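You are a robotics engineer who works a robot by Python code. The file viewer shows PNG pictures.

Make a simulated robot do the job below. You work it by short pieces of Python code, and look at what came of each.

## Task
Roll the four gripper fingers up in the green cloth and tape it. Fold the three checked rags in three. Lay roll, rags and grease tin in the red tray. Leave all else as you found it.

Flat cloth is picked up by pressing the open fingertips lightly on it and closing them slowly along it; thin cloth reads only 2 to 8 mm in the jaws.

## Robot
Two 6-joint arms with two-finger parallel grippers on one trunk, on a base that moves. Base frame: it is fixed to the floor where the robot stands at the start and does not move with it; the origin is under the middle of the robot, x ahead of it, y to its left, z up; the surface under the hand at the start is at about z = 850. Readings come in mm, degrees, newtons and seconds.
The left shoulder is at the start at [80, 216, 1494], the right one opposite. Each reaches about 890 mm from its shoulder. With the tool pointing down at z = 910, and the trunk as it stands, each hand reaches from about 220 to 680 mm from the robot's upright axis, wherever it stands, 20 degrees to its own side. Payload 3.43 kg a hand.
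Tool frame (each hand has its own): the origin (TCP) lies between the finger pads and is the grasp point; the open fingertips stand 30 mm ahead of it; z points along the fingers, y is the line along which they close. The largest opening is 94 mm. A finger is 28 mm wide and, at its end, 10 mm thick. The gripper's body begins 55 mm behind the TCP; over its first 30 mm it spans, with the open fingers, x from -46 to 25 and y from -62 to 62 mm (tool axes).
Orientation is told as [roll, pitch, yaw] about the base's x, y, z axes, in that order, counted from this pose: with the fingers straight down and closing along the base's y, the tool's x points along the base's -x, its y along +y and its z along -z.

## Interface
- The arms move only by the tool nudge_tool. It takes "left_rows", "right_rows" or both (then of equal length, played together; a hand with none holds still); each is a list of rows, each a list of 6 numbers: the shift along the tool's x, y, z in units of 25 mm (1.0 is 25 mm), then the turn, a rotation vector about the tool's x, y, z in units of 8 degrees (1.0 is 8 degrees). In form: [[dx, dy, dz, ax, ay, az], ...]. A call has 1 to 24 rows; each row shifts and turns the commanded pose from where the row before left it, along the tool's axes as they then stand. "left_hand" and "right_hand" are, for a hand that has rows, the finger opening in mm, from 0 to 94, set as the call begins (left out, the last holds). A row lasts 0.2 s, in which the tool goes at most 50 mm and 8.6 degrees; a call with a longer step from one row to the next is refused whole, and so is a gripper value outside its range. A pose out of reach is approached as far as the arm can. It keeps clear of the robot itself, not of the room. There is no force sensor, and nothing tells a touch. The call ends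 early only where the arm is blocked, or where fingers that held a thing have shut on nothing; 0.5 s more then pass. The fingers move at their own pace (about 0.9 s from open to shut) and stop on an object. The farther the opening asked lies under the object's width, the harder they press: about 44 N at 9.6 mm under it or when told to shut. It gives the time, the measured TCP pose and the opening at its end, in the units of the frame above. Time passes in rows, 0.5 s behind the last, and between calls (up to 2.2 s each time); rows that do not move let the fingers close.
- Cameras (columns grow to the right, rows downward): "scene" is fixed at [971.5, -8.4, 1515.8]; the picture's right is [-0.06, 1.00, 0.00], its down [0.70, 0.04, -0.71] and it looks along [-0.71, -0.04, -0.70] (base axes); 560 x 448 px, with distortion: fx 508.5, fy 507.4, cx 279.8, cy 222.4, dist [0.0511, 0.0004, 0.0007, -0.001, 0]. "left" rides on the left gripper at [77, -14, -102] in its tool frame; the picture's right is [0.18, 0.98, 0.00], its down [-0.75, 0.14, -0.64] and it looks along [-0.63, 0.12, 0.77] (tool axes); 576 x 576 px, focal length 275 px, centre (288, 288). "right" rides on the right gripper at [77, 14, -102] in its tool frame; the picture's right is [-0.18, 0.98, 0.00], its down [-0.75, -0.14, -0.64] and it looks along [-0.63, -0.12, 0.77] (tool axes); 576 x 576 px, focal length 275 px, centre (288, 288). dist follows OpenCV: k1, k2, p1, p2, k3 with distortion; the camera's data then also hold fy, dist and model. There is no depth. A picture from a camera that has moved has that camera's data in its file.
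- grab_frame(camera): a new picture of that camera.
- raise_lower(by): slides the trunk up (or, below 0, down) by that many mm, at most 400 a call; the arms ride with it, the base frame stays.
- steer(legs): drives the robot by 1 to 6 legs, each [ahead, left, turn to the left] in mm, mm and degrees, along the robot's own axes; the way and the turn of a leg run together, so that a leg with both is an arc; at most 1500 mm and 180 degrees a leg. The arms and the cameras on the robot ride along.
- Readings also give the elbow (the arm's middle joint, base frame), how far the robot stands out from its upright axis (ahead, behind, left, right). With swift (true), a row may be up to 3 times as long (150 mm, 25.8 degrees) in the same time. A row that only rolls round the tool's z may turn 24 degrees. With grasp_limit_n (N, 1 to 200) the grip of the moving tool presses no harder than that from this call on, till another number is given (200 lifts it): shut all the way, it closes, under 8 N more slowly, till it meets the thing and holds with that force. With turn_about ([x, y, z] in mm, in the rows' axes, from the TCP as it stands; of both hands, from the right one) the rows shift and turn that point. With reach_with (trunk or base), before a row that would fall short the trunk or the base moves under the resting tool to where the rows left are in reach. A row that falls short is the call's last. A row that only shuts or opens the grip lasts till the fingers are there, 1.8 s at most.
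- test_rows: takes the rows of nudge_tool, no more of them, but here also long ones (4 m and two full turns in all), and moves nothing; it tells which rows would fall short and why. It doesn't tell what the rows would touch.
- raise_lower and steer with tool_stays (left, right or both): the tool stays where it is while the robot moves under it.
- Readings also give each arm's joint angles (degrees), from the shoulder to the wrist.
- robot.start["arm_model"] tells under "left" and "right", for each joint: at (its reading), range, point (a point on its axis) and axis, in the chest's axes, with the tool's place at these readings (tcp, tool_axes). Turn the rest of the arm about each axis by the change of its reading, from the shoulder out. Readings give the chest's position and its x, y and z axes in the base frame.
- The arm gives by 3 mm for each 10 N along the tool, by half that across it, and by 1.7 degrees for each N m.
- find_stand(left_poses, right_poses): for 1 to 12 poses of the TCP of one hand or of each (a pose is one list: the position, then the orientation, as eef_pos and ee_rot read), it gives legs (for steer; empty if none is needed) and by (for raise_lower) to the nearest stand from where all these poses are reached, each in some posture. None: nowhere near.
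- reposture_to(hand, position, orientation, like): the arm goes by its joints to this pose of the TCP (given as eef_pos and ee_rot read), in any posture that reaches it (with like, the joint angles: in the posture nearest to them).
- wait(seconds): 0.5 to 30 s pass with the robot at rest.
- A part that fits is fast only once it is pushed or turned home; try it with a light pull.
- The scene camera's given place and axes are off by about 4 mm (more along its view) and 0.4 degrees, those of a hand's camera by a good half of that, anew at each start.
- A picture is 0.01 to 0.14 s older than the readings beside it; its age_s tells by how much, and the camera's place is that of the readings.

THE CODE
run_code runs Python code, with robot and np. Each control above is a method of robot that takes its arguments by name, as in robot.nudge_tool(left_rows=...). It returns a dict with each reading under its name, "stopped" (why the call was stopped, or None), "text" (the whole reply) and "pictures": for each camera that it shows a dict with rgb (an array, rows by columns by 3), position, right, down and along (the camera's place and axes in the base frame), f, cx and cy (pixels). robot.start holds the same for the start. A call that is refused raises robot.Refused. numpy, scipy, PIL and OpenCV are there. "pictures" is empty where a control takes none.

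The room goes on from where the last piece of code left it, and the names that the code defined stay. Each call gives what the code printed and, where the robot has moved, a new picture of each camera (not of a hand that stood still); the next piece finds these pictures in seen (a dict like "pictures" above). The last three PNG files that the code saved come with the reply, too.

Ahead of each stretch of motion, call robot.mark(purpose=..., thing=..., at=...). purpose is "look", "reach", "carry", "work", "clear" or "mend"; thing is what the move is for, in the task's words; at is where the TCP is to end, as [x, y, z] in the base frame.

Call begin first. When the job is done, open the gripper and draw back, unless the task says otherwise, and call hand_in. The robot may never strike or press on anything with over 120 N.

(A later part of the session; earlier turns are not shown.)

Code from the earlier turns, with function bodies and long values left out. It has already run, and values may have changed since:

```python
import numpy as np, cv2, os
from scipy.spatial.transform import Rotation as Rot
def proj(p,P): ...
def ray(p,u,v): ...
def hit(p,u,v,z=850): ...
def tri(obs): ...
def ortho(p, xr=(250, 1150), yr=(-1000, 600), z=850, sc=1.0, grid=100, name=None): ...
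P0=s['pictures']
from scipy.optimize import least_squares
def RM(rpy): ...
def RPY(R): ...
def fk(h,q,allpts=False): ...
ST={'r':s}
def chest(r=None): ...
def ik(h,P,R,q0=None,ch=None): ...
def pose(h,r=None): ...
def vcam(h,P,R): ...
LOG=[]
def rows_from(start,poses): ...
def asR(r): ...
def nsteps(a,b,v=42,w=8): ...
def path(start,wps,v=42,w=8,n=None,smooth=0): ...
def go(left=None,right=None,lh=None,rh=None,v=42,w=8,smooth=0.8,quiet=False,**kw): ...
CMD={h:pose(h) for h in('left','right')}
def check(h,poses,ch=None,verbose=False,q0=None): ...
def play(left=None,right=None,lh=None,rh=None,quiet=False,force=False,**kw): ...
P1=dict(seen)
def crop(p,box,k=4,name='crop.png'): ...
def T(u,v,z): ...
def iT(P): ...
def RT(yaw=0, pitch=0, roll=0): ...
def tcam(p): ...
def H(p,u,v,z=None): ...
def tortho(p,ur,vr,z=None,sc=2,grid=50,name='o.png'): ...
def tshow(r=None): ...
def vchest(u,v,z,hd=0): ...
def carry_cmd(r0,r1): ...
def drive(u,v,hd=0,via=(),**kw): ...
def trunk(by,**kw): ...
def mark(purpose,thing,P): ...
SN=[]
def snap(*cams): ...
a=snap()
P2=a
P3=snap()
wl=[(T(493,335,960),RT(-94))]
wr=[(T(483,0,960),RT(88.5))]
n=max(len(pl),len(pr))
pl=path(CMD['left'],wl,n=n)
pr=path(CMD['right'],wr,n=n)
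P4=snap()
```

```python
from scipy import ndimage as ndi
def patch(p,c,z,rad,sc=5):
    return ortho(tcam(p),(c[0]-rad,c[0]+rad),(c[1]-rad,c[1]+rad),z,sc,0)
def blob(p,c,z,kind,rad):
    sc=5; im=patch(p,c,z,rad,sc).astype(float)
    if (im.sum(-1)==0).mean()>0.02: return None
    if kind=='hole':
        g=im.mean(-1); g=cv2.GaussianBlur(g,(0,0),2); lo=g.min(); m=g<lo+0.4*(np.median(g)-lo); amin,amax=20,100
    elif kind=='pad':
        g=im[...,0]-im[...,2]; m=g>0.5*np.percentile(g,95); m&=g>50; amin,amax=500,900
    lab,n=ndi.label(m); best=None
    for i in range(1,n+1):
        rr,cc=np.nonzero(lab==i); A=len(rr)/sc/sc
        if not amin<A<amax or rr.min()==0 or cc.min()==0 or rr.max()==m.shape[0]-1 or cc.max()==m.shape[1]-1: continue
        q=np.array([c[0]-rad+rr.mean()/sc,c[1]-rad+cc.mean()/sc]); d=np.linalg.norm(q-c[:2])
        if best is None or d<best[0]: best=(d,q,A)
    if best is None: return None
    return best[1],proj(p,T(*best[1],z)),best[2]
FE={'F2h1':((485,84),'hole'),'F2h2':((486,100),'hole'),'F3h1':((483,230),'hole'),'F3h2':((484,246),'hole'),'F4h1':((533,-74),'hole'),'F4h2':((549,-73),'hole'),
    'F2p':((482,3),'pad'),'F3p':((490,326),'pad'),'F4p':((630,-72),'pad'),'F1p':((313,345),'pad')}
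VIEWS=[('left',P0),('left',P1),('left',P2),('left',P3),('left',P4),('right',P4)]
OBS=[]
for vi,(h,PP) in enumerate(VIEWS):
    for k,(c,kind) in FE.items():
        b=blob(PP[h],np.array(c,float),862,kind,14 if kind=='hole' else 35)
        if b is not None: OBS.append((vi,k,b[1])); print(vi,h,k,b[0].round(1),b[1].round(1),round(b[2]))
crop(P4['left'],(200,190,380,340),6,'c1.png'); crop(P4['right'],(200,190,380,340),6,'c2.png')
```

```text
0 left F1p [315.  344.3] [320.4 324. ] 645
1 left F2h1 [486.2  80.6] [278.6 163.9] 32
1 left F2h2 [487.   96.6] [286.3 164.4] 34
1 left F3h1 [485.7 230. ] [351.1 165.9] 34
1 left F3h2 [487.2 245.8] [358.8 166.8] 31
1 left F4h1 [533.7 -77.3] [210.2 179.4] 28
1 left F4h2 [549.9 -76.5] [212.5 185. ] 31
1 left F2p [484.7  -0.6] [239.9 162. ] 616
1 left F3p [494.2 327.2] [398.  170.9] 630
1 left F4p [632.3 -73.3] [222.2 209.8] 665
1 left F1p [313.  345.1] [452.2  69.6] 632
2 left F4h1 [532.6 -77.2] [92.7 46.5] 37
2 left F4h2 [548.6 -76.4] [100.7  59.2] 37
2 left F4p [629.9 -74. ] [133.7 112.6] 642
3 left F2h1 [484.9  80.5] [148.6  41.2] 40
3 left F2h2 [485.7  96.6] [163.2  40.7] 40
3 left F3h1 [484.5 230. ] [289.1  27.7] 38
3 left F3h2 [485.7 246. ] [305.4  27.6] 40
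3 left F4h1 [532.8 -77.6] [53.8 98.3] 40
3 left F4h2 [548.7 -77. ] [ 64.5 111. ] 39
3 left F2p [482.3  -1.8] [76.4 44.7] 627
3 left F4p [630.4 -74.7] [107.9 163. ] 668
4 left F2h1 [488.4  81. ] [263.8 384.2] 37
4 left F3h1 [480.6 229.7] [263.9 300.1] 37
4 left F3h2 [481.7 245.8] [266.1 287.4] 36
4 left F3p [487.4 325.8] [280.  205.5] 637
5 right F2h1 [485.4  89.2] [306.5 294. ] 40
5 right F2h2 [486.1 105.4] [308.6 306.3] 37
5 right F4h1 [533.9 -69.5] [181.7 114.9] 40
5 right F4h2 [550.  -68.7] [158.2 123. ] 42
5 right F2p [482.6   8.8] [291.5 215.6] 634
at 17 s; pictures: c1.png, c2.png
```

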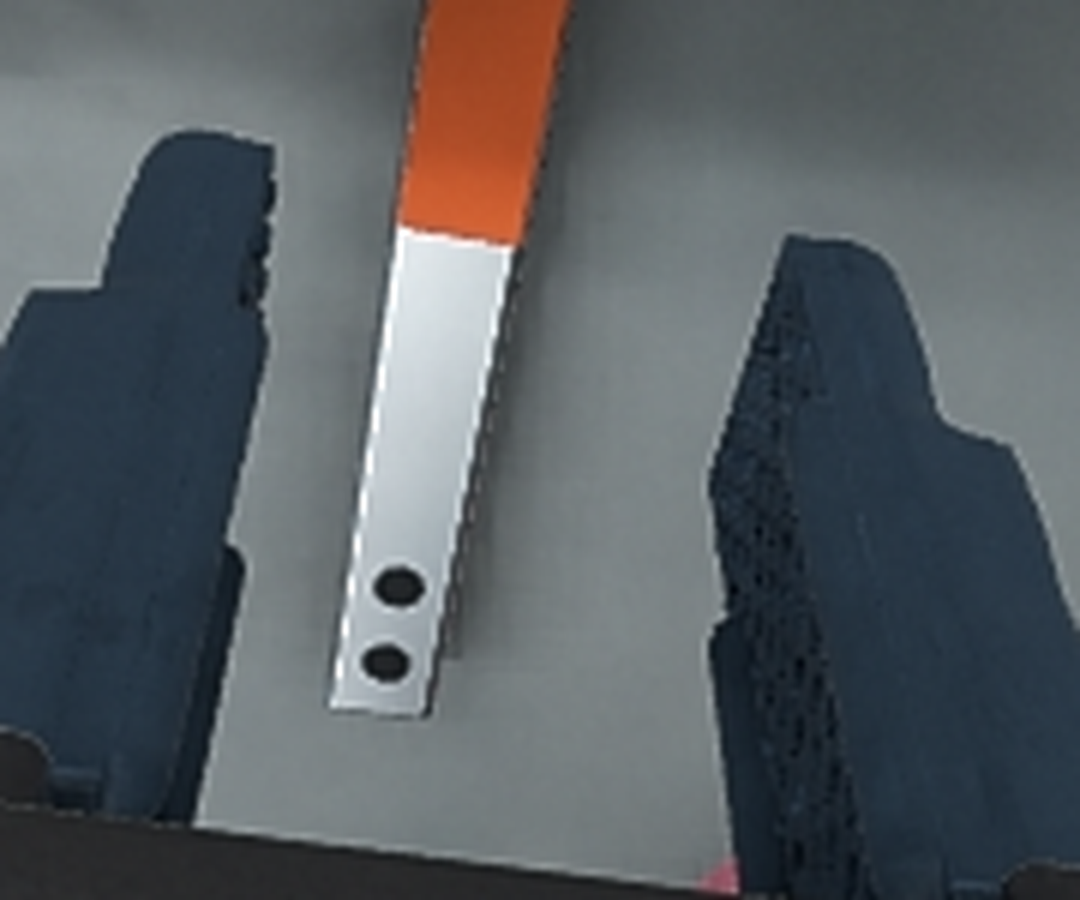

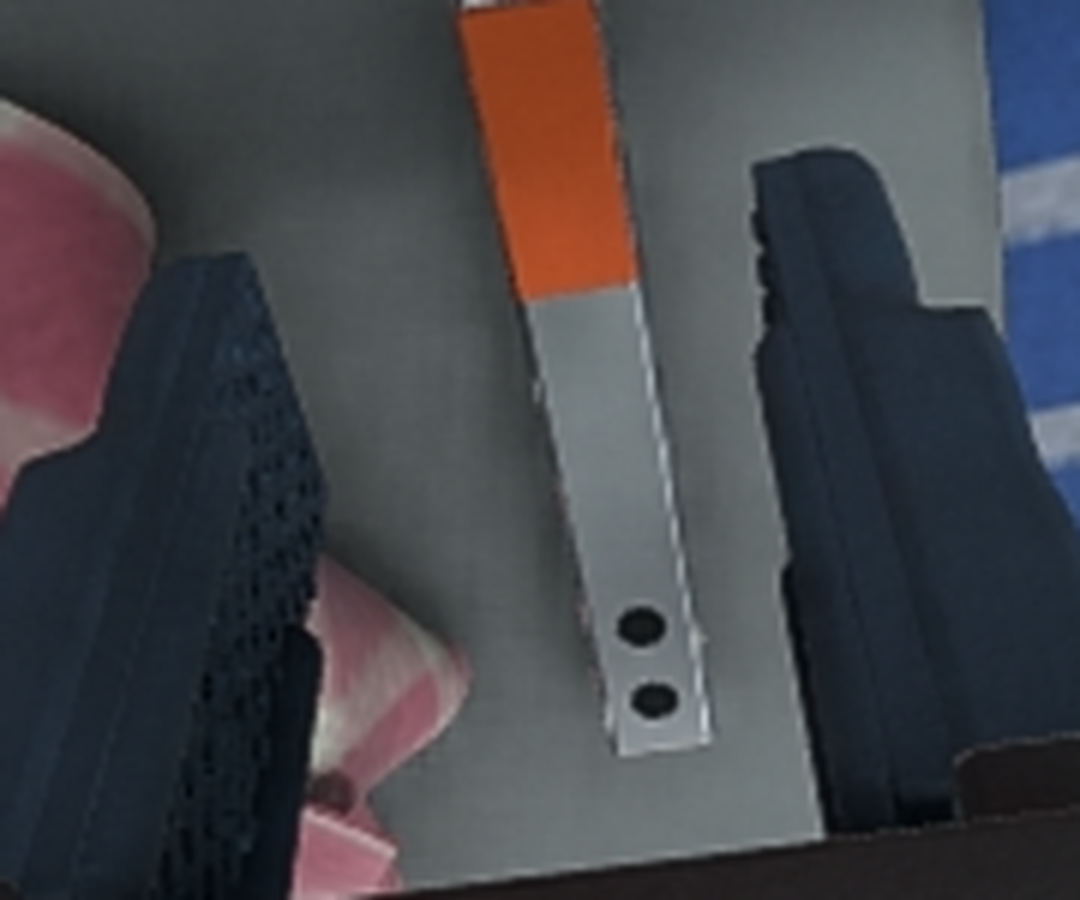

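```python
VIEWS+= [('right',P0),('scene',P0),('right',P1),('right',P3)]
OBS=[o for o in OBS if not(o[0]==4 and o[1]=='F2h1')]
def match(pr,pq,c,z,rad=22,srch=10,sc=3):
    a=patch(pr,c,z,rad,sc); b=patch(pq,c,z,rad+srch,sc)
    if (a.sum(-1)==0).any() or (b.sum(-1)==0).mean()>0.05: return None
    a=cv2.GaussianBlur(a.astype(np.float32),(0,0),2); b=cv2.GaussianBlur(b.astype(np.float32),(0,0),2)
    m=cv2.matchTemplate(b,a,cv2.TM_CCOEFF_NORMED); _,mx,_,(x,y)=cv2.minMaxLoc(m)
    if not(0<x<m.shape[1]-1 and 0<y<m.shape[0]-1): return None
    dx=(m[y,x-1]-m[y,x+1])/(2*(m[y,x-1]-2*mx+m[y,x+1])); dy=(m[y-1,x]-m[y+1,x])/(2*(m[y-1,x]-2*mx+m[y+1,x]))
    return np.array([c[0]+(y+dy)/sc-srch,c[1]+(x+dx)/sc-srch]),mx
PTS={k:(np.r_[v[0],862.],v[1]) for k,v in FE.items()}
for u in(40,80,150,200,280,340,390,420):
    for v in(-10,40,110,180,235):
        ref=0 if u<260 else 1; k=f'b{u}_{v}'; c=np.array([u,v],float); got=[]
        for vi,(h,PP) in enumerate(VIEWS):
            if vi==ref: continue
            m=match(VIEWS[ref][1][VIEWS[ref][0]],PP[h],c,851)
            if m and m[1]>0.88: got.append((vi,k,proj(PP[h],T(*m[0],851))))
        if got: OBS+=got+[(ref,k,proj(VIEWS[ref][1][VIEWS[ref][0]],T(u,v,851)))]; PTS[k]=(np.r_[c,851.],'cloth')
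OBS+=[(6,'gnr',np.array([346.3,112.8])),(7,'gnr',np.array([138.2,300.2]))]; PTS['gnr']=(np.array([33,-260,851.]),'cloth')
from collections import Counter; print(Counter(o[0] for o in OBS))
TIP=[('left',43.7,1,-1,(245.0,213.8)),('left',43.7,1,1,(330.7,228.7)),('left',43.7,-1,1,(317.8,270.3)),
('right',43.6,1,1,(324.8,216.5)),('right',43.6,1,-1,(240.7,231.5)),('right',43.6,-1,-1,(254.0,273.7)),
('left',94,1,-1,(195,205)),('left',94,1,1,(375.5,237)),('left',94,-1,1,(359,274.5)),
('right',94,1,1,(375,208.5)),('right',94,1,-1,(196.5,239.5)),('right',94,-1,-1,(214,277.5))]
def corr(p,x):
    B=np.array([p['right'],p['down'],p['along']],float).T; q=dict(p)
    q['position']=np.asarray(p['position'])+B@x[:3]
    B2=B@Rot.from_rotvec(x[3:6],degrees=True).as_matrix(); q['right'],q['down'],q['along']=B2.T
    return q
NOM={}
for h,sg in(('left',1),('right',-1)):
    acc={k:[] for k in('right','down','along')}
    for sn,rr in SN:
        P,R=pose(h,rr)
        for k in acc: acc[k].append(R.T@sn[h][k])
    NOM[h]=dict(position=np.array([77,-14*sg,-102.]),f=275.,cx=288.,cy=288.,**{k:np.mean(v,0) for k,v in acc.items()})
    print(h,NOM[h],[ (pose(h,rr)[1].T@(sn[h]['position']-pose(h,rr)[0])).round(1) for sn,rr in SN])
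def solve_ba():
    names=list(PTS); nv=len(VIEWS)
    def unpack(x): return {'left':x[0:6],'right':x[6:12],'scene':x[12:18]},x[18:24],x[24:24+2*len(names)].reshape(-1,2),x[24+2*len(names):].reshape(nv,6)
    def f(x):
        C,g,XY,E=unpack(x); zs={'hole':g[0],'pad':g[1],'cloth':g[2]}
        cams=[corr(PP[h],C[h]+E[i]) for i,(h,PP) in enumerate(VIEWS)]; out=[]
        for vi,k,px in OBS:
            i=names.index(k); out.append((proj(cams[vi],T(*XY[i],zs[PTS[k][1]]))-px)/0.4)
        for h,w,sx,sy,px in TIP: out.append((proj(corr(NOM[h],C[h]),[sx*g[3],sy*(w/2+g[4]),g[5]])-px)/0.6)
        for h in C: out.append(C[h]/(np.array([2.5]*3+[.25]*3)*(1.6 if h=='scene' else 1)))
        out.append([(g[4])/1.,(g[5]-30)/0.5]); out.append((E/np.array([.5]*3+[.08]*3)).ravel())
        return np.concatenate(out)
    x0=np.r_[np.zeros(18),862,863,851,10,0,30,np.array([PTS[k][0][:2] for k in names]).ravel(),np.zeros(nv*6)]
    so=least_squares(f,x0,loss='soft_l1',f_scale=2); C,g,XY,E=unpack(so.x)
    sd=np.sqrt(np.diag(np.linalg.inv(so.jac.T@so.jac)))
    print('rms',np.sqrt(np.mean(so.fun**2)),{k:v.round(2) for k,v in C.items()},g.round(2),sd[:24].round(2))
    return C,g,dict(zip(names,XY))
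CAL,G,XY=solve_ba()
for k in FE: print(k,XY[k].round(1))
```

```text
Counter({1: 21, 0: 20, 7: 15, 5: 10, 3: 8, 4: 6, 6: 6, 2: 3})
left {'position': array([  77.,  -14., -102.]), 'f': 275.0, 'cx': 288.0, 'cy': 288.0, 'right': array([ 1.82785687e-01,  9.83158100e-01, -7.46927343e-04]), 'down': array([-0.75451823,  0.13976752, -0.64116872]), 'along': array([-0.6302966 ,  0.11775334,  0.76739349])} [array([  75.6,  -14.5, -102.2]), array([  75.5,  -14.4, -102.3]), array([  76.4,  -13.5, -102.7])]
right {'position': array([  77.,   14., -102.]), 'f': 275.0, 'cx': 288.0, 'cy': 288.0, 'right': array([-1.85671003e-01,  9.82623963e-01, -1.22923545e-04]), 'down': array([-0.75348138, -0.14248546, -0.6419189 ]), 'along': array([-0.63077638, -0.11909495,  0.76684436])} [array([  76.2,   14.2, -102.4]), array([  76. ,   14.1, -102.3]), array([  77. ,   14. , -102.4])]
rms 0.36537866420630577 {'left': array([ 1.19, -0.13, -0.68, -0.01,  0.19, -0.03]), 'right': array([ 1.63, -1.45, -1.81,  0.04, -0.19, -0.03]), 'scene': array([ 5.51,  0.46, -0.81, -0.01,  0.24,  0.27])} [864.95 866.99 851.76  13.64   0.89  29.93] [0.28 0.4  0.78 0.1  0.08 0.07 0.37 0.58 0.82 0.16 0.11 0.11 2.87 2.84
 1.42 0.22 0.2  0.13 0.82 0.87 0.85 0.17 0.19 0.48]
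F2h1 [483.6  84.2]
F2h2 [484.3 100.1]
F3h1 [482.8 232.5]
F3h2 [483.9 248.3]
F4h1 [531.4 -72.2]
F4h2 [547.2 -71.5]
F2p [480.5   4.2]
F3p [489.2 328.3]
F4p [626.7 -67.2]
F1p [309.7 345.6]
at 17 s; pictures: none, as the robot has not moved
```

```python
ZT=851.
def snap(*cams):
    out={}
    for c in cams or('left','right','scene'):
        p=robot.grab_frame(camera=c)['pictures'][c]; q=corr(p,CAL[c]); q['raw']=p; out[c]=q
    SN.append((out,ST['r'])); return out
def hold(h,n=1): return [CMD[h]]*n
def grip(lh=None,rh=None,n=1,**kw):
    return play(hold('left',n) if lh is not None else None,hold('right',n) if rh is not None else None,lh,rh,**kw)
mark('reach','gripper fingers',T(489.6,335,884))
go(left=[(T(489.6,335,905),RT(-93.8)),(T(489.6,335,884),RT(-93.8),15)],right=[(T(480.4,2,905),RT(87.7)),(T(480.4,2,884),RT(87.7),15)],v=30,quiet=True)
r=grip(0,0); print(r['text'])
P5=snap()
```

```text
left uvz [489.7 335.2 883.6] cmd [489.6 335.  884. ] rot err [-0.  -0.1  0.1] w 17.0 q [-1.1, 53.2, 0.0, 38.4, 0.0, -91.5, -92.6]
right uvz [480.5   2.2 883.8] cmd [480.4   2.  884. ] rot err [-0.2  0.2 -0.1] w 17.0 q [-8.0, 52.5, 0.0, 39.9, -0.2, -92.6, -79.6]
base uv [-223.8  130.8] hd 0.1 chest z 1304.0 t 19.5 stopped None
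time: 19.5
left_eef_pos: [993.0, 296.6, 883.6]
left_ee_rot: [0.1, 0.0, -98.1]
left_grip_width: 17.0
left_joint angles: [-1.1, 53.2, 0.0, 38.4, 0.0, -91.5, -92.6]
left_elbow: [676.0, 327.0, 1117.0]
right_eef_pos: [958.3, -34.7, 883.8]
right_ee_rot: [0.2, 0.2, 83.2]
right_grip_width: 17.0
right_joint angles: [-8.0, 52.5, 0.0, 39.9, -0.2, -92.6, -79.6]
right_elbow: [641.0, -54.0, 1113.0]
left joints allow a turn about the tool's z of: [80.0, -260.0]
right joints allow a turn about the tool's z of: [250.0, -90.0]
trunk travel left (down, up): [-635.0, 205.0]
robot x, y, heading: [265.9, 147.6, -4.3]
stands out: [760.0, 380.0, 360.0, 370.0]
chest position: [268.2, 148.1, 1304.0]
chest axes: [[0.997, -0.0772, -0.0001], [0.0772, 0.997, 0.0], [0.0001, 0.0, 1.0]]
at 20 s; pictures: scene, right, left
```

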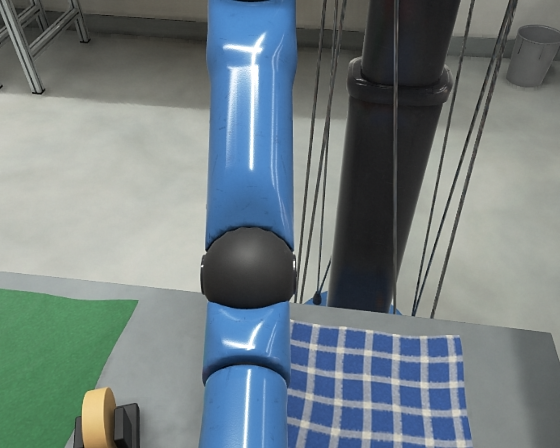

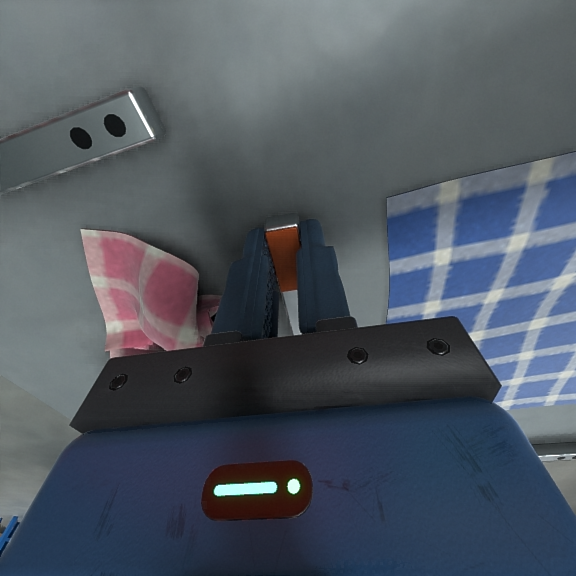

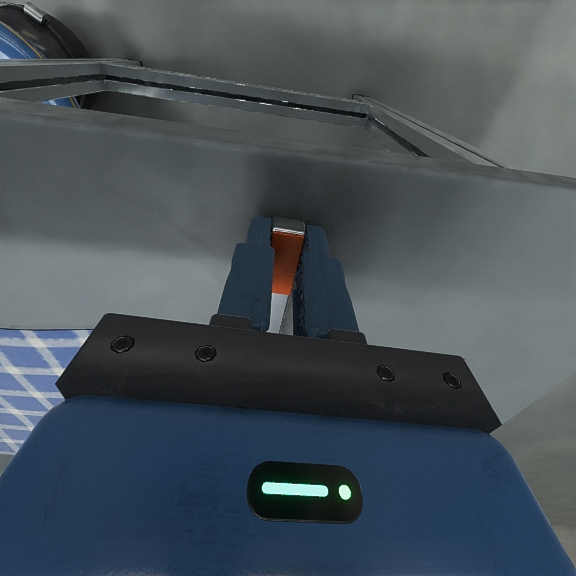

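```python
mark('carry','gripper fingers',T(281,-480,900))
trunk(170)
P6=snap()
drive(-230,-413)
P7=snap()
```

```text
left uvz [ 490.3  335.1 1052.2] cmd [ 490.3  335.  1052.8] rot err [ 0.1 -0.1  0.1] w 17.0 q [-1.1, 53.2, 0.0, 38.4, -0.1, -91.5, -92.6]
right uvz [ 480.5    2.3 1052.6] cmd [ 481.1    2.1 1052.8] rot err [-0.2  0.2 -0.2] w 17.0 q [-8.0, 52.2, 0.0, 40.5, -0.2, -92.8, -79.6]
base uv [-223.8  130.8] hd 0.1 chest z 1473.4 t 22.2 stopped None
[[-7.1534582714039825, -543.8045044626477, 0.0]]
left uvz [ 484.1 -195.  1052.3] cmd [ 483.9 -195.5 1052.4] rot err [ 0.1 -0.1  0.1] w 17.0 q [-1.1, 53.2, 0.0, 38.4, -0.1, -91.6, -92.6]
right uvz [ 477.2 -528.  1052.9] cmd [ 477.2 -528.5 1052.9] rot err [-0.2  0.2 -0.1] w 17.0 q [-8.0, 52.4, 0.0, 40.0, -0.2, -92.6, -79.6]
base uv [-223.5 -407.8] hd 0.4 chest z 1473.4 t 25.6 stopped None
at 26 s; pictures: scene, right, left
```

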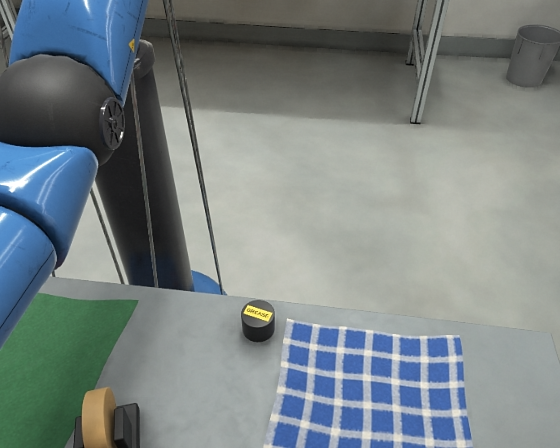

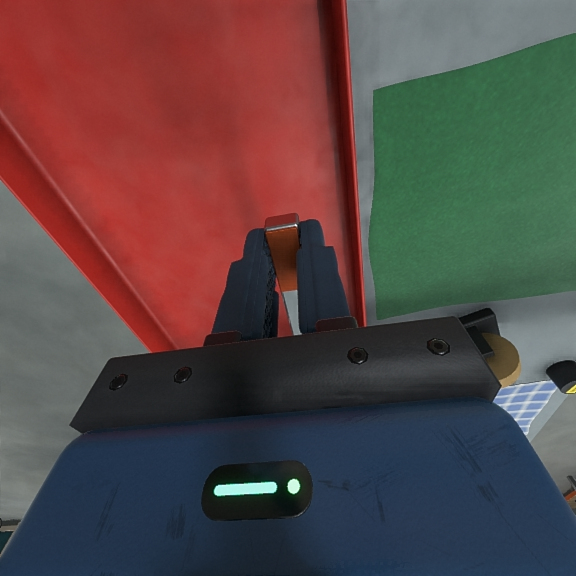

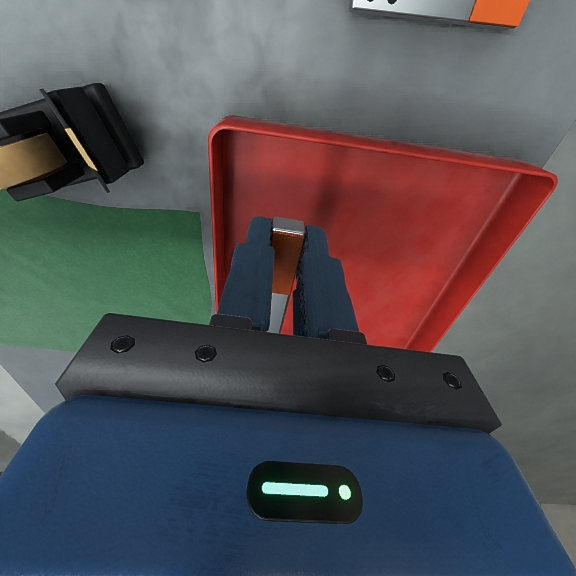

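```python
C1={c:corr(P1[c],CAL[c]) for c in P1}; C0={c:corr(P0[c],CAL[c]) for c in P0}
crop(P7['left'],(0,60,180,230),6,'c1.png')
tortho(P7['right'],(0,450),(-620,-150),sc=2.4,name='o1.png')
tortho(C0['right'],(0,450),(-620,-150),sc=2.4,name='o2.png')
```

```text
at 26 s; pictures: c1.png, o1.png, o2.png
```

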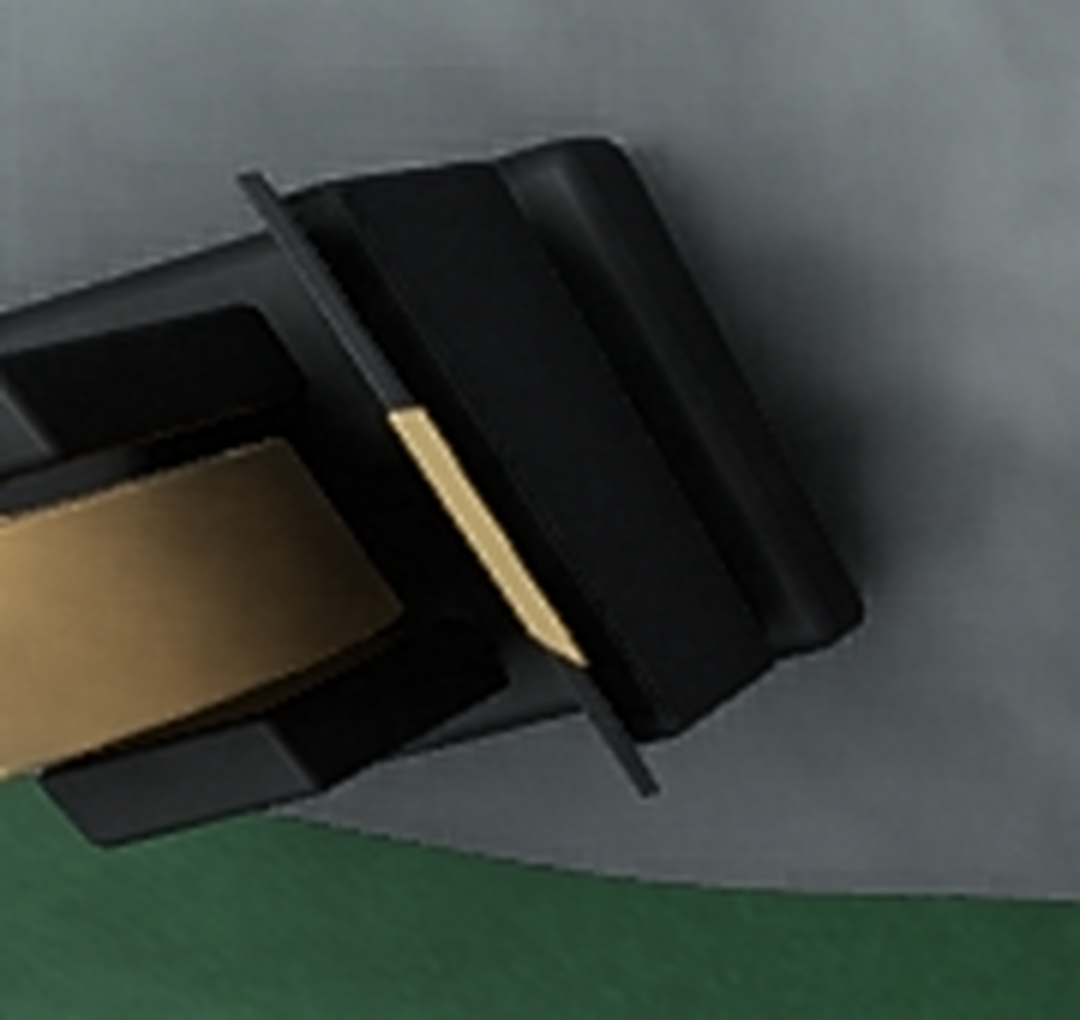

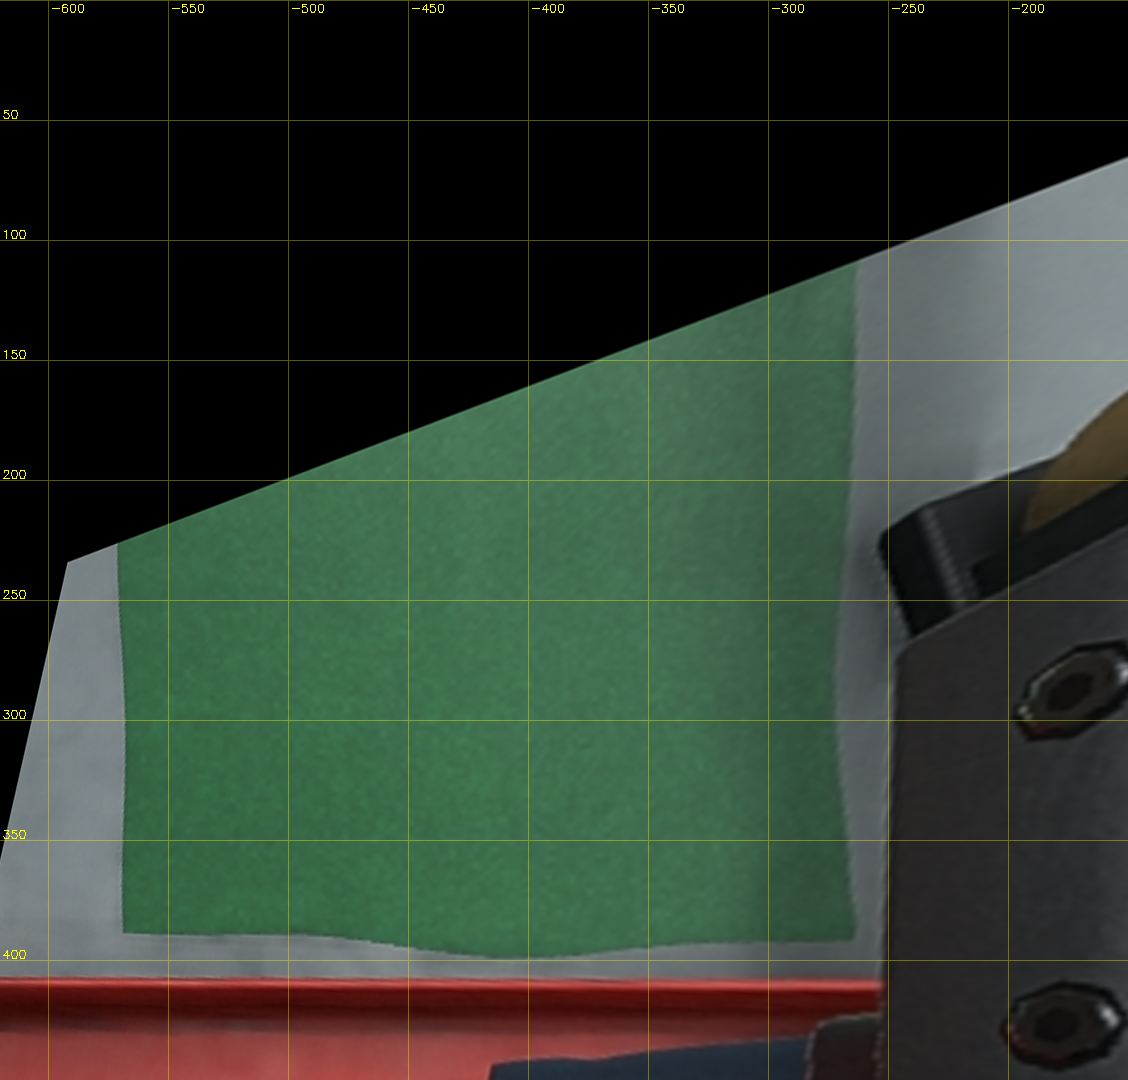

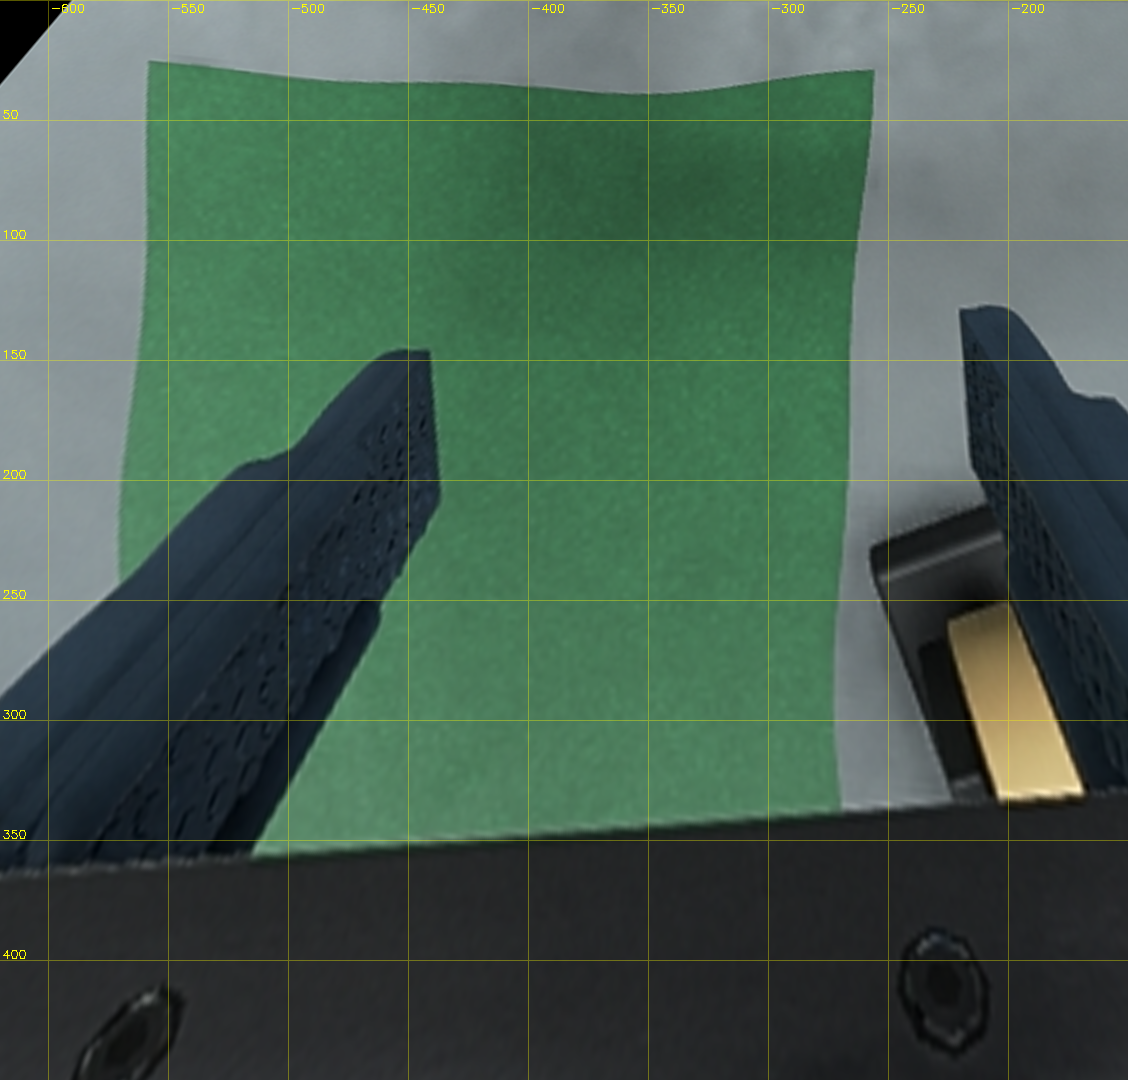

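```python
def px(cx,cy,k,o=(0,0)): return (o[0]+cx/k-0.5,o[1]+cy/k-0.5)
def tr2(*obs):
    X,e=tri([(p,*uv) for p,uv in obs]); return iT(X).round(1),np.round(e,1)
A=C1['left']; B=P7['left']
for n,a,b in[('tip+',(643,824),(425,408)),('tip-',(578,857),(585,665)),('root+',(565,527),(390,415)),('root-',(498,560),(530,637)),('plate+',(655,582),(245,177)),('plate-',(465,678),(650,795))]:
    print(n,*tr2((A,px(*a,6)),(B,px(*b,6,(0,60)))))
crop(P7['right'],(440,280,576,410),7,'c1.png')
crop(P7['scene'],(50,370,170,448),8,'c2.png')
```

```text
tip+ [ 355.5 -163.6  972.9] [0.7 0.7]
tip- [ 364.3 -186.   974.4] [0.7 0.7]
root+ [ 315.4 -178.5  919.1] [1. 1.]
root- [ 324.  -203.4  918.1] [2. 2.]
plate+ [ 319.  -152.4  934.3] [1.1 1.1]
plate- [ 343.4 -217.5  935.1] [0.7 0.7]
at 26 s; pictures: c1.png, c2.png
```

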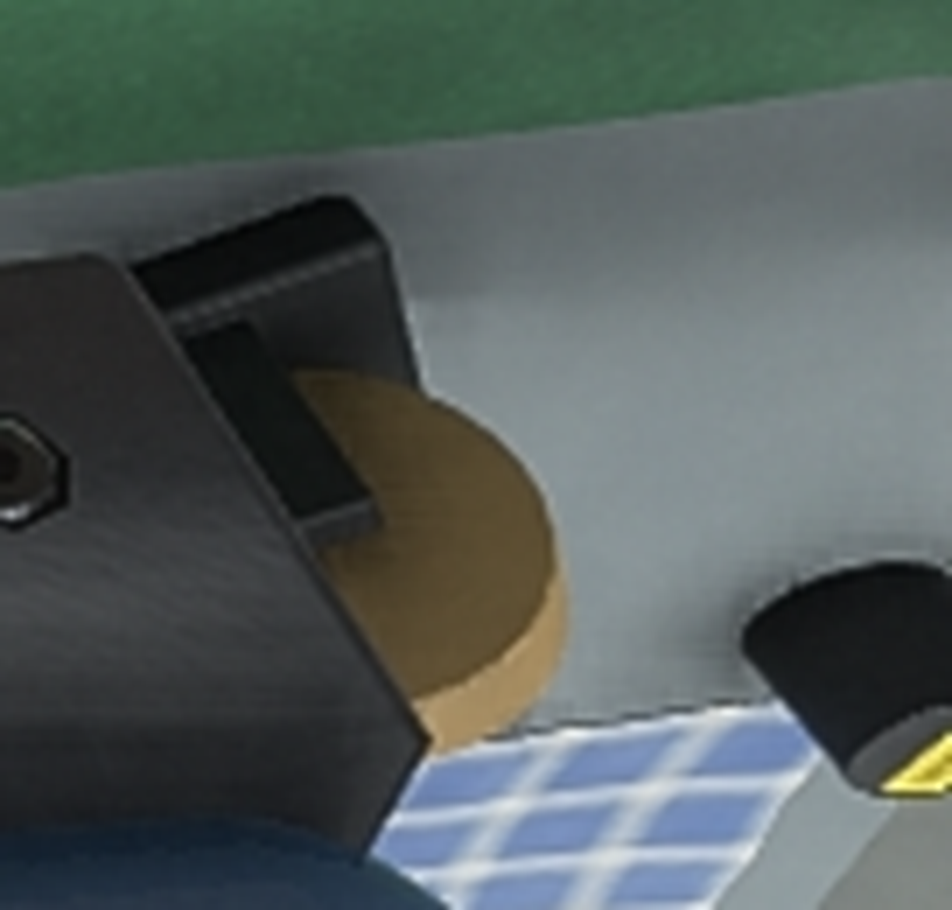

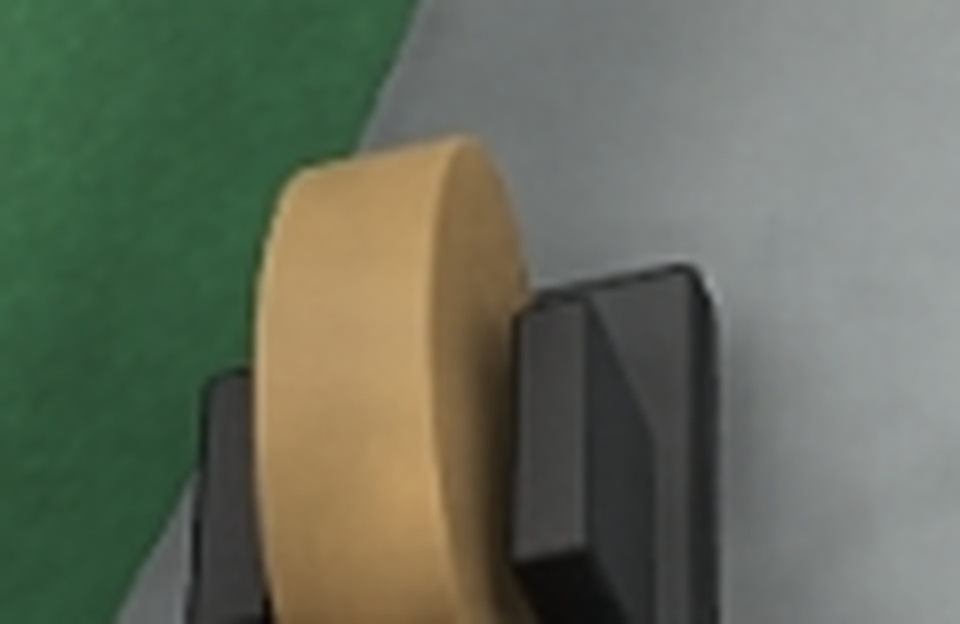

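```python
for h in CMD: CMD[h]=pose(h)
go(left=[(T(330,-320,1030),RT(-91)),(T(253.5,-344,960),RT(-90)),(T(253.5,-344,905),RT(-90),25)],
   right=[(T(340,-500,1000),RT(89)),(T(273.5,-483,940),RT(90)),(T(273.5,-483,905),RT(90),25)])
P8=snap()
tortho(P8['left'],(200,330),(-520,-300),z=886,sc=5,grid=10,name='o1.png')
tortho(P8['right'],(200,330),(-520,-300),z=886,sc=5,grid=10,name='o2.png')
```

```text
left uvz [ 253.  -345.6  904.9] cmd [ 253.5 -344.   905. ] rot err [ 0.2  0.2 -0.1] w 17.0 q [-21.7, 12.0, 0.0, 81.6, -0.1, -93.9, -68.8]
right uvz [ 272.9 -484.9  905.1] cmd [ 273.5 -483.   905. ] rot err [-0.1  0.2 -0.2] w 17.0 q [-17.7, 13.6, 0.0, 79.5, 0.0, -93.3, -71.7]
base uv [-223.4 -408.1] hd 0.4 chest z 1473.4 t 28.2 stopped None
at 28 s; pictures: scene, right, left, o1.png, o2.png
```

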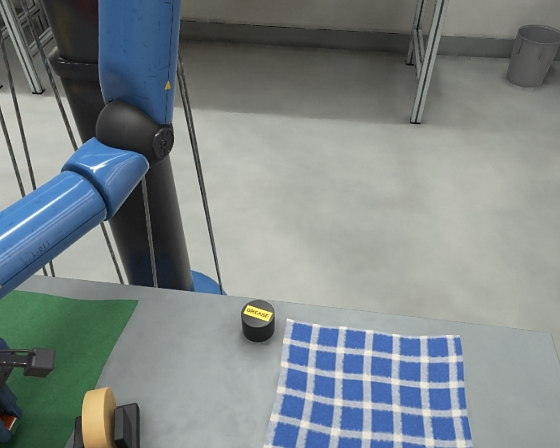

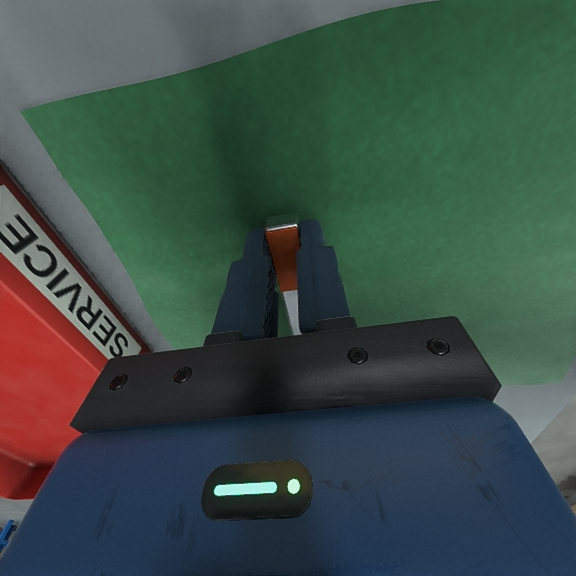

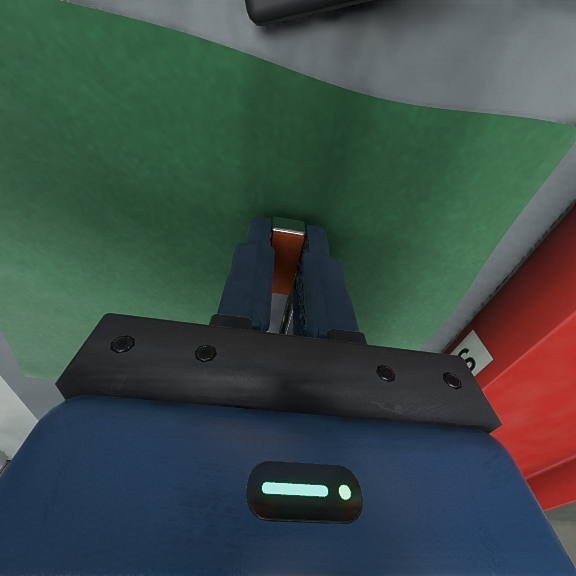

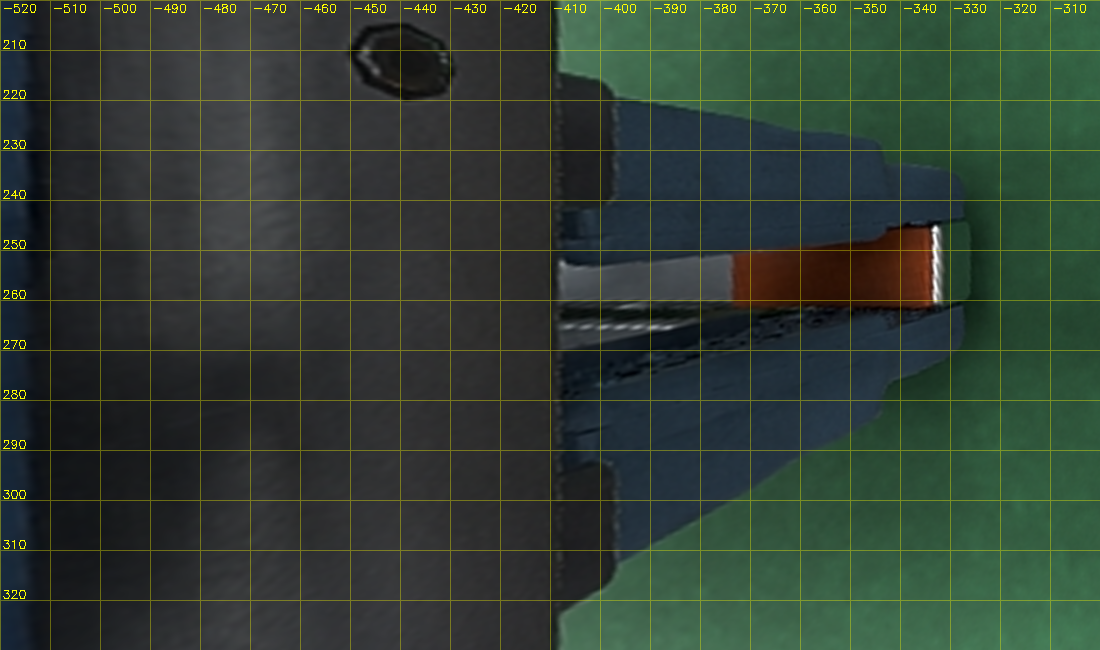

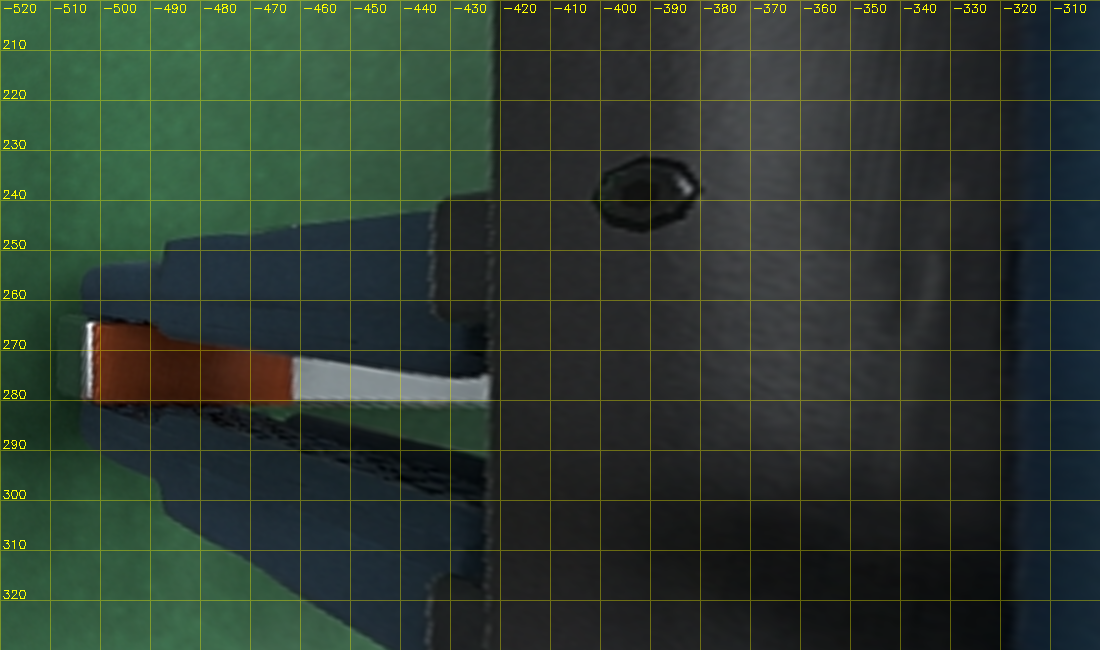

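```python
go(left=[(T(253.5,-344,885.5),RT(-90))],right=[(T(273.3,-483,885.5),RT(90))],v=10)
mark('clear','gripper fingers',T(253.5,-344,1040))
grip(36,36,quiet=True)
go(left=[(T(253.5,-344,930),RT(-90),25),(T(260,-345,975),RT(-88))],right=[(T(273.3,-483,930),RT(90),25),(T(280,-490,975),RT(88))])
P9=snap()
tortho(P9['left'],(200,330),(-520,-300),z=866,sc=5,grid=10,name='o1.png')
tortho(P9['right'],(200,330),(-520,-300),z=866,sc=5,grid=10,name='o2.png')
```

```text
left uvz [ 253.5 -345.6  885.9] cmd [ 253.5 -344.   885.5] rot err [ 0.2  0.2 -0.1] w 17.0 q [-21.6, 12.4, 0.0, 77.8, -0.1, -90.3, -68.8]
right uvz [ 272.6 -485.1  885.7] cmd [ 273.3 -483.   885.5] rot err [-0.1  0.2 -0.2] w 17.0 q [-17.7, 13.9, 0.0, 75.7, 0.0, -89.7, -71.7]
base uv [-223.4 -408.1] hd 0.4 chest z 1473.4 t 29.1 stopped None
left uvz [ 259.3 -346.8  975.4] cmd [ 260. -345.  975.] rot err [ 0.1 -0.3 -0.2] w 36.0 q [-21.5, 13.4, 0.0, 92.4, -0.2, -105.6, -67.1]
right uvz [ 278.8 -491.9  976.3] cmd [ 280. -490.  975.] rot err [-0.  -0.3  0.1] w 36.0 q [-16.6, 14.5, 0.0, 91.1, -0.1, -105.3, -71.2]
base uv [-223.4 -408.1] hd 0.4 chest z 1473.4 t 31.3 stopped None
at 31 s; pictures: scene, right, left, o1.png, o2.png
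```

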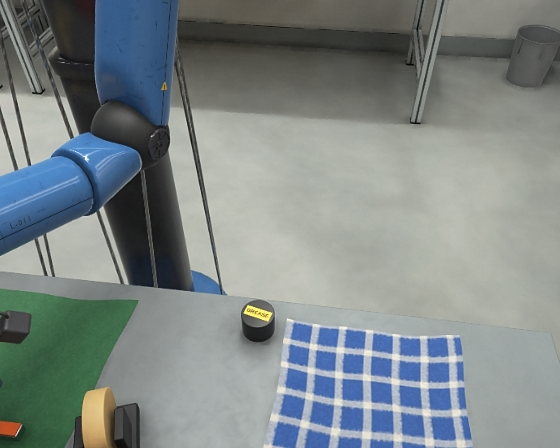

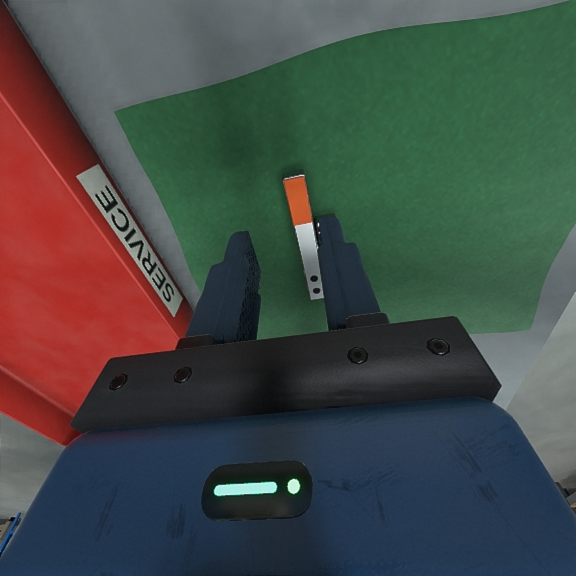

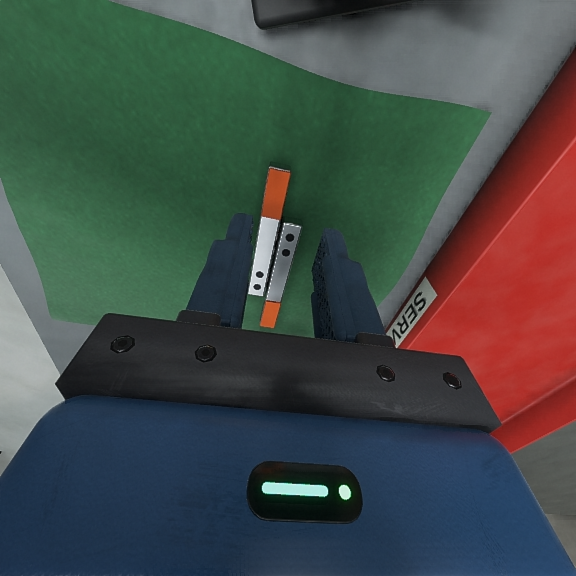

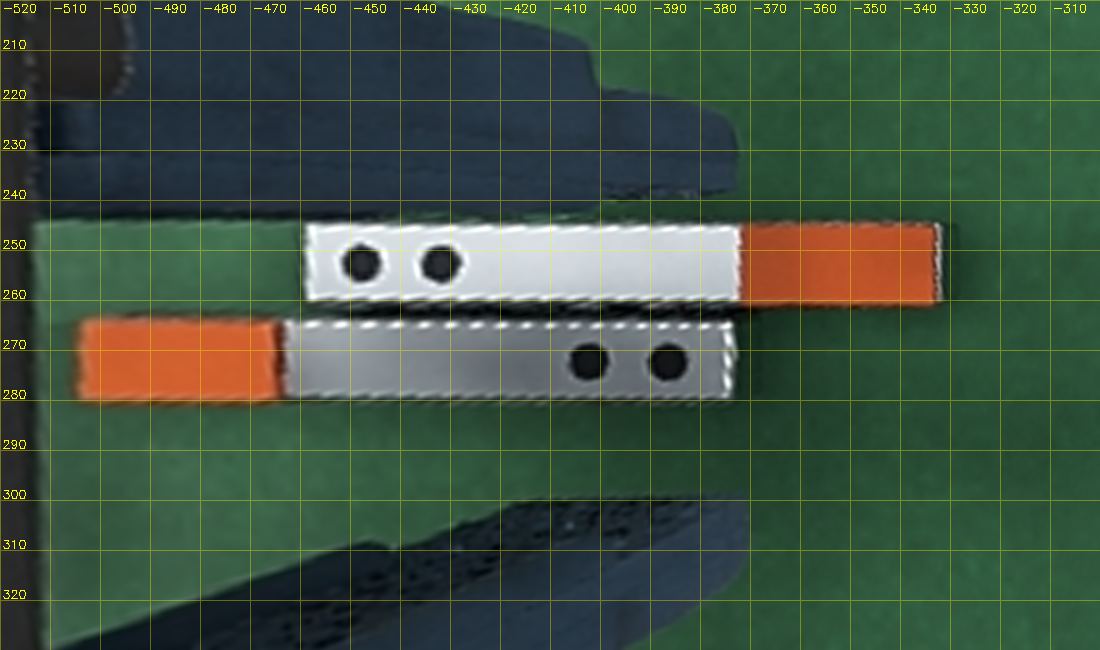

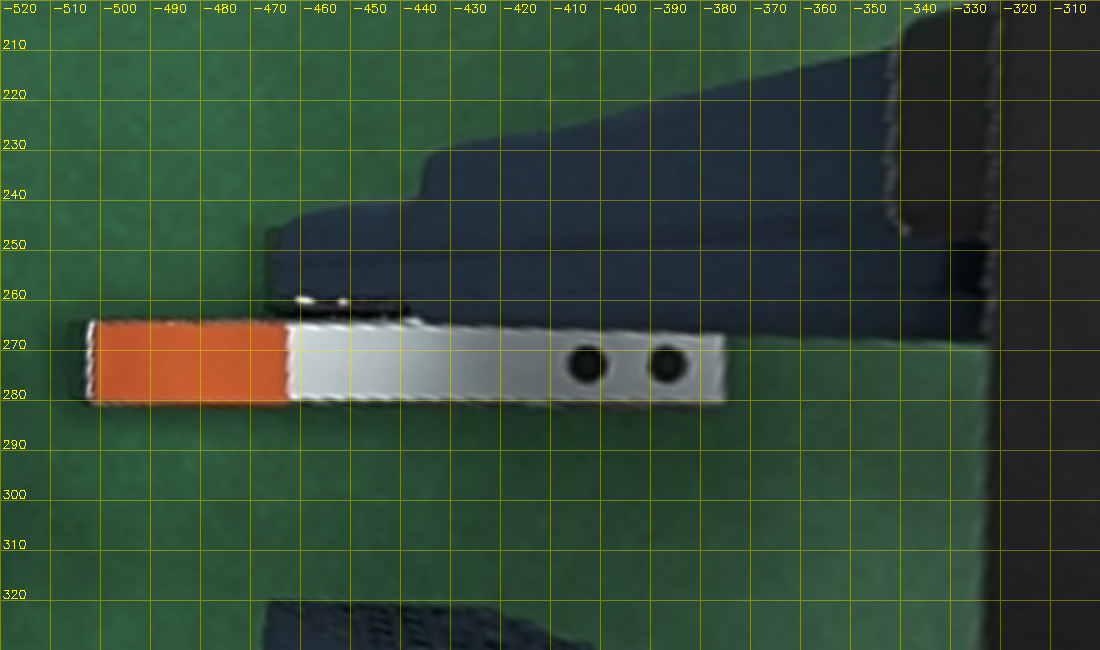

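```python
for h in CMD: CMD[h]=pose(h)
def rel(P,R,ch_from,ch_to):
    D=ch_to[1]@ch_from[1].T; return ch_to[0]+D@(P-ch_from[0]),D@R
tortho(C0['left'],(180,350),(300,390),z=865,sc=5,grid=10,name='o1.png')
for st in[(-185,30,1380,12),(-185,30,1380,16),(-185,30,1360,14)]:
    ch=vchest(*st); print(st)
    for h,P,R in[('left',T(215,346,885),RT(0)),('left',T(215,346,945),RT(0,-4)),('right',T(532.5,-72,885),RT(3)),('right',T(532.5,-72,945),RT(3))]:
        print(h,ik(h,P,R,ch=ch), iT(rel(P,R,ch,chest())[0]).round())
```

```text
(-185, 30, 1380, 12)
left (array([   1.6,    4. ,    0. ,  105.1,   -0. , -109.1,  -13.6]), 0.0) [ 226. -177.  978.]
left (array([   2.1,    4.2,    0. ,  115.6,    1.1, -115. ,  -13.6]), 3.8) [ 226. -177. 1038.]
right (array([  3.2,  45.8,   0. ,  39.2,   0. , -85. ,   5.8]), 0.0) [ 453. -650.  978.]
right (array([  3.2,  44.2,   0. ,  53.1,   0. , -97.3,   5.8]), 0.0) [ 453. -650. 1038.]
(-185, 30, 1380, 16)
left (array([  -3.3,    6.3,    0. ,  102.2,   -0. , -108.6,  -12.7]), 0.0) [ 241. -209.  978.]
left (array([  -2.8,    6.7,    0. ,  112.7,    1. , -115. ,  -12.8]), 2.1) [ 241. -209. 1038.]
right (array([  7.9,  41.4,   0. ,  47.4,   0. , -88.9,   5.1]), 0.0) [ 434. -697.  978.]
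right (array([   7.9,   40.9,    0. ,   59.2,    0. , -100.1,    5.1]), 0.0) [ 434. -697. 1038.]
(-185, 30, 1360, 14)
left (array([  -0.9,    5.9,    0. ,  106.4,   -0. , -112.3,  -13.1]), 0.0) [ 233. -193.  998.]
left (array([  -0.4,    5.1,    0. ,  117.1,    1.1, -115. ,  -13.1]), 14.1) [ 233. -193. 1058.]
right (array([  5.5,  42.8,   0. ,  48.6,   0. , -91.4,   5.5]), 0.0) [ 444. -674.  998.]
right (array([   5.5,   42.8,    0. ,   59.3,    0. , -102.1,    5.5]), 0.0) [ 444. -674. 1058.]
at 31 s; pictures: o1.png
```

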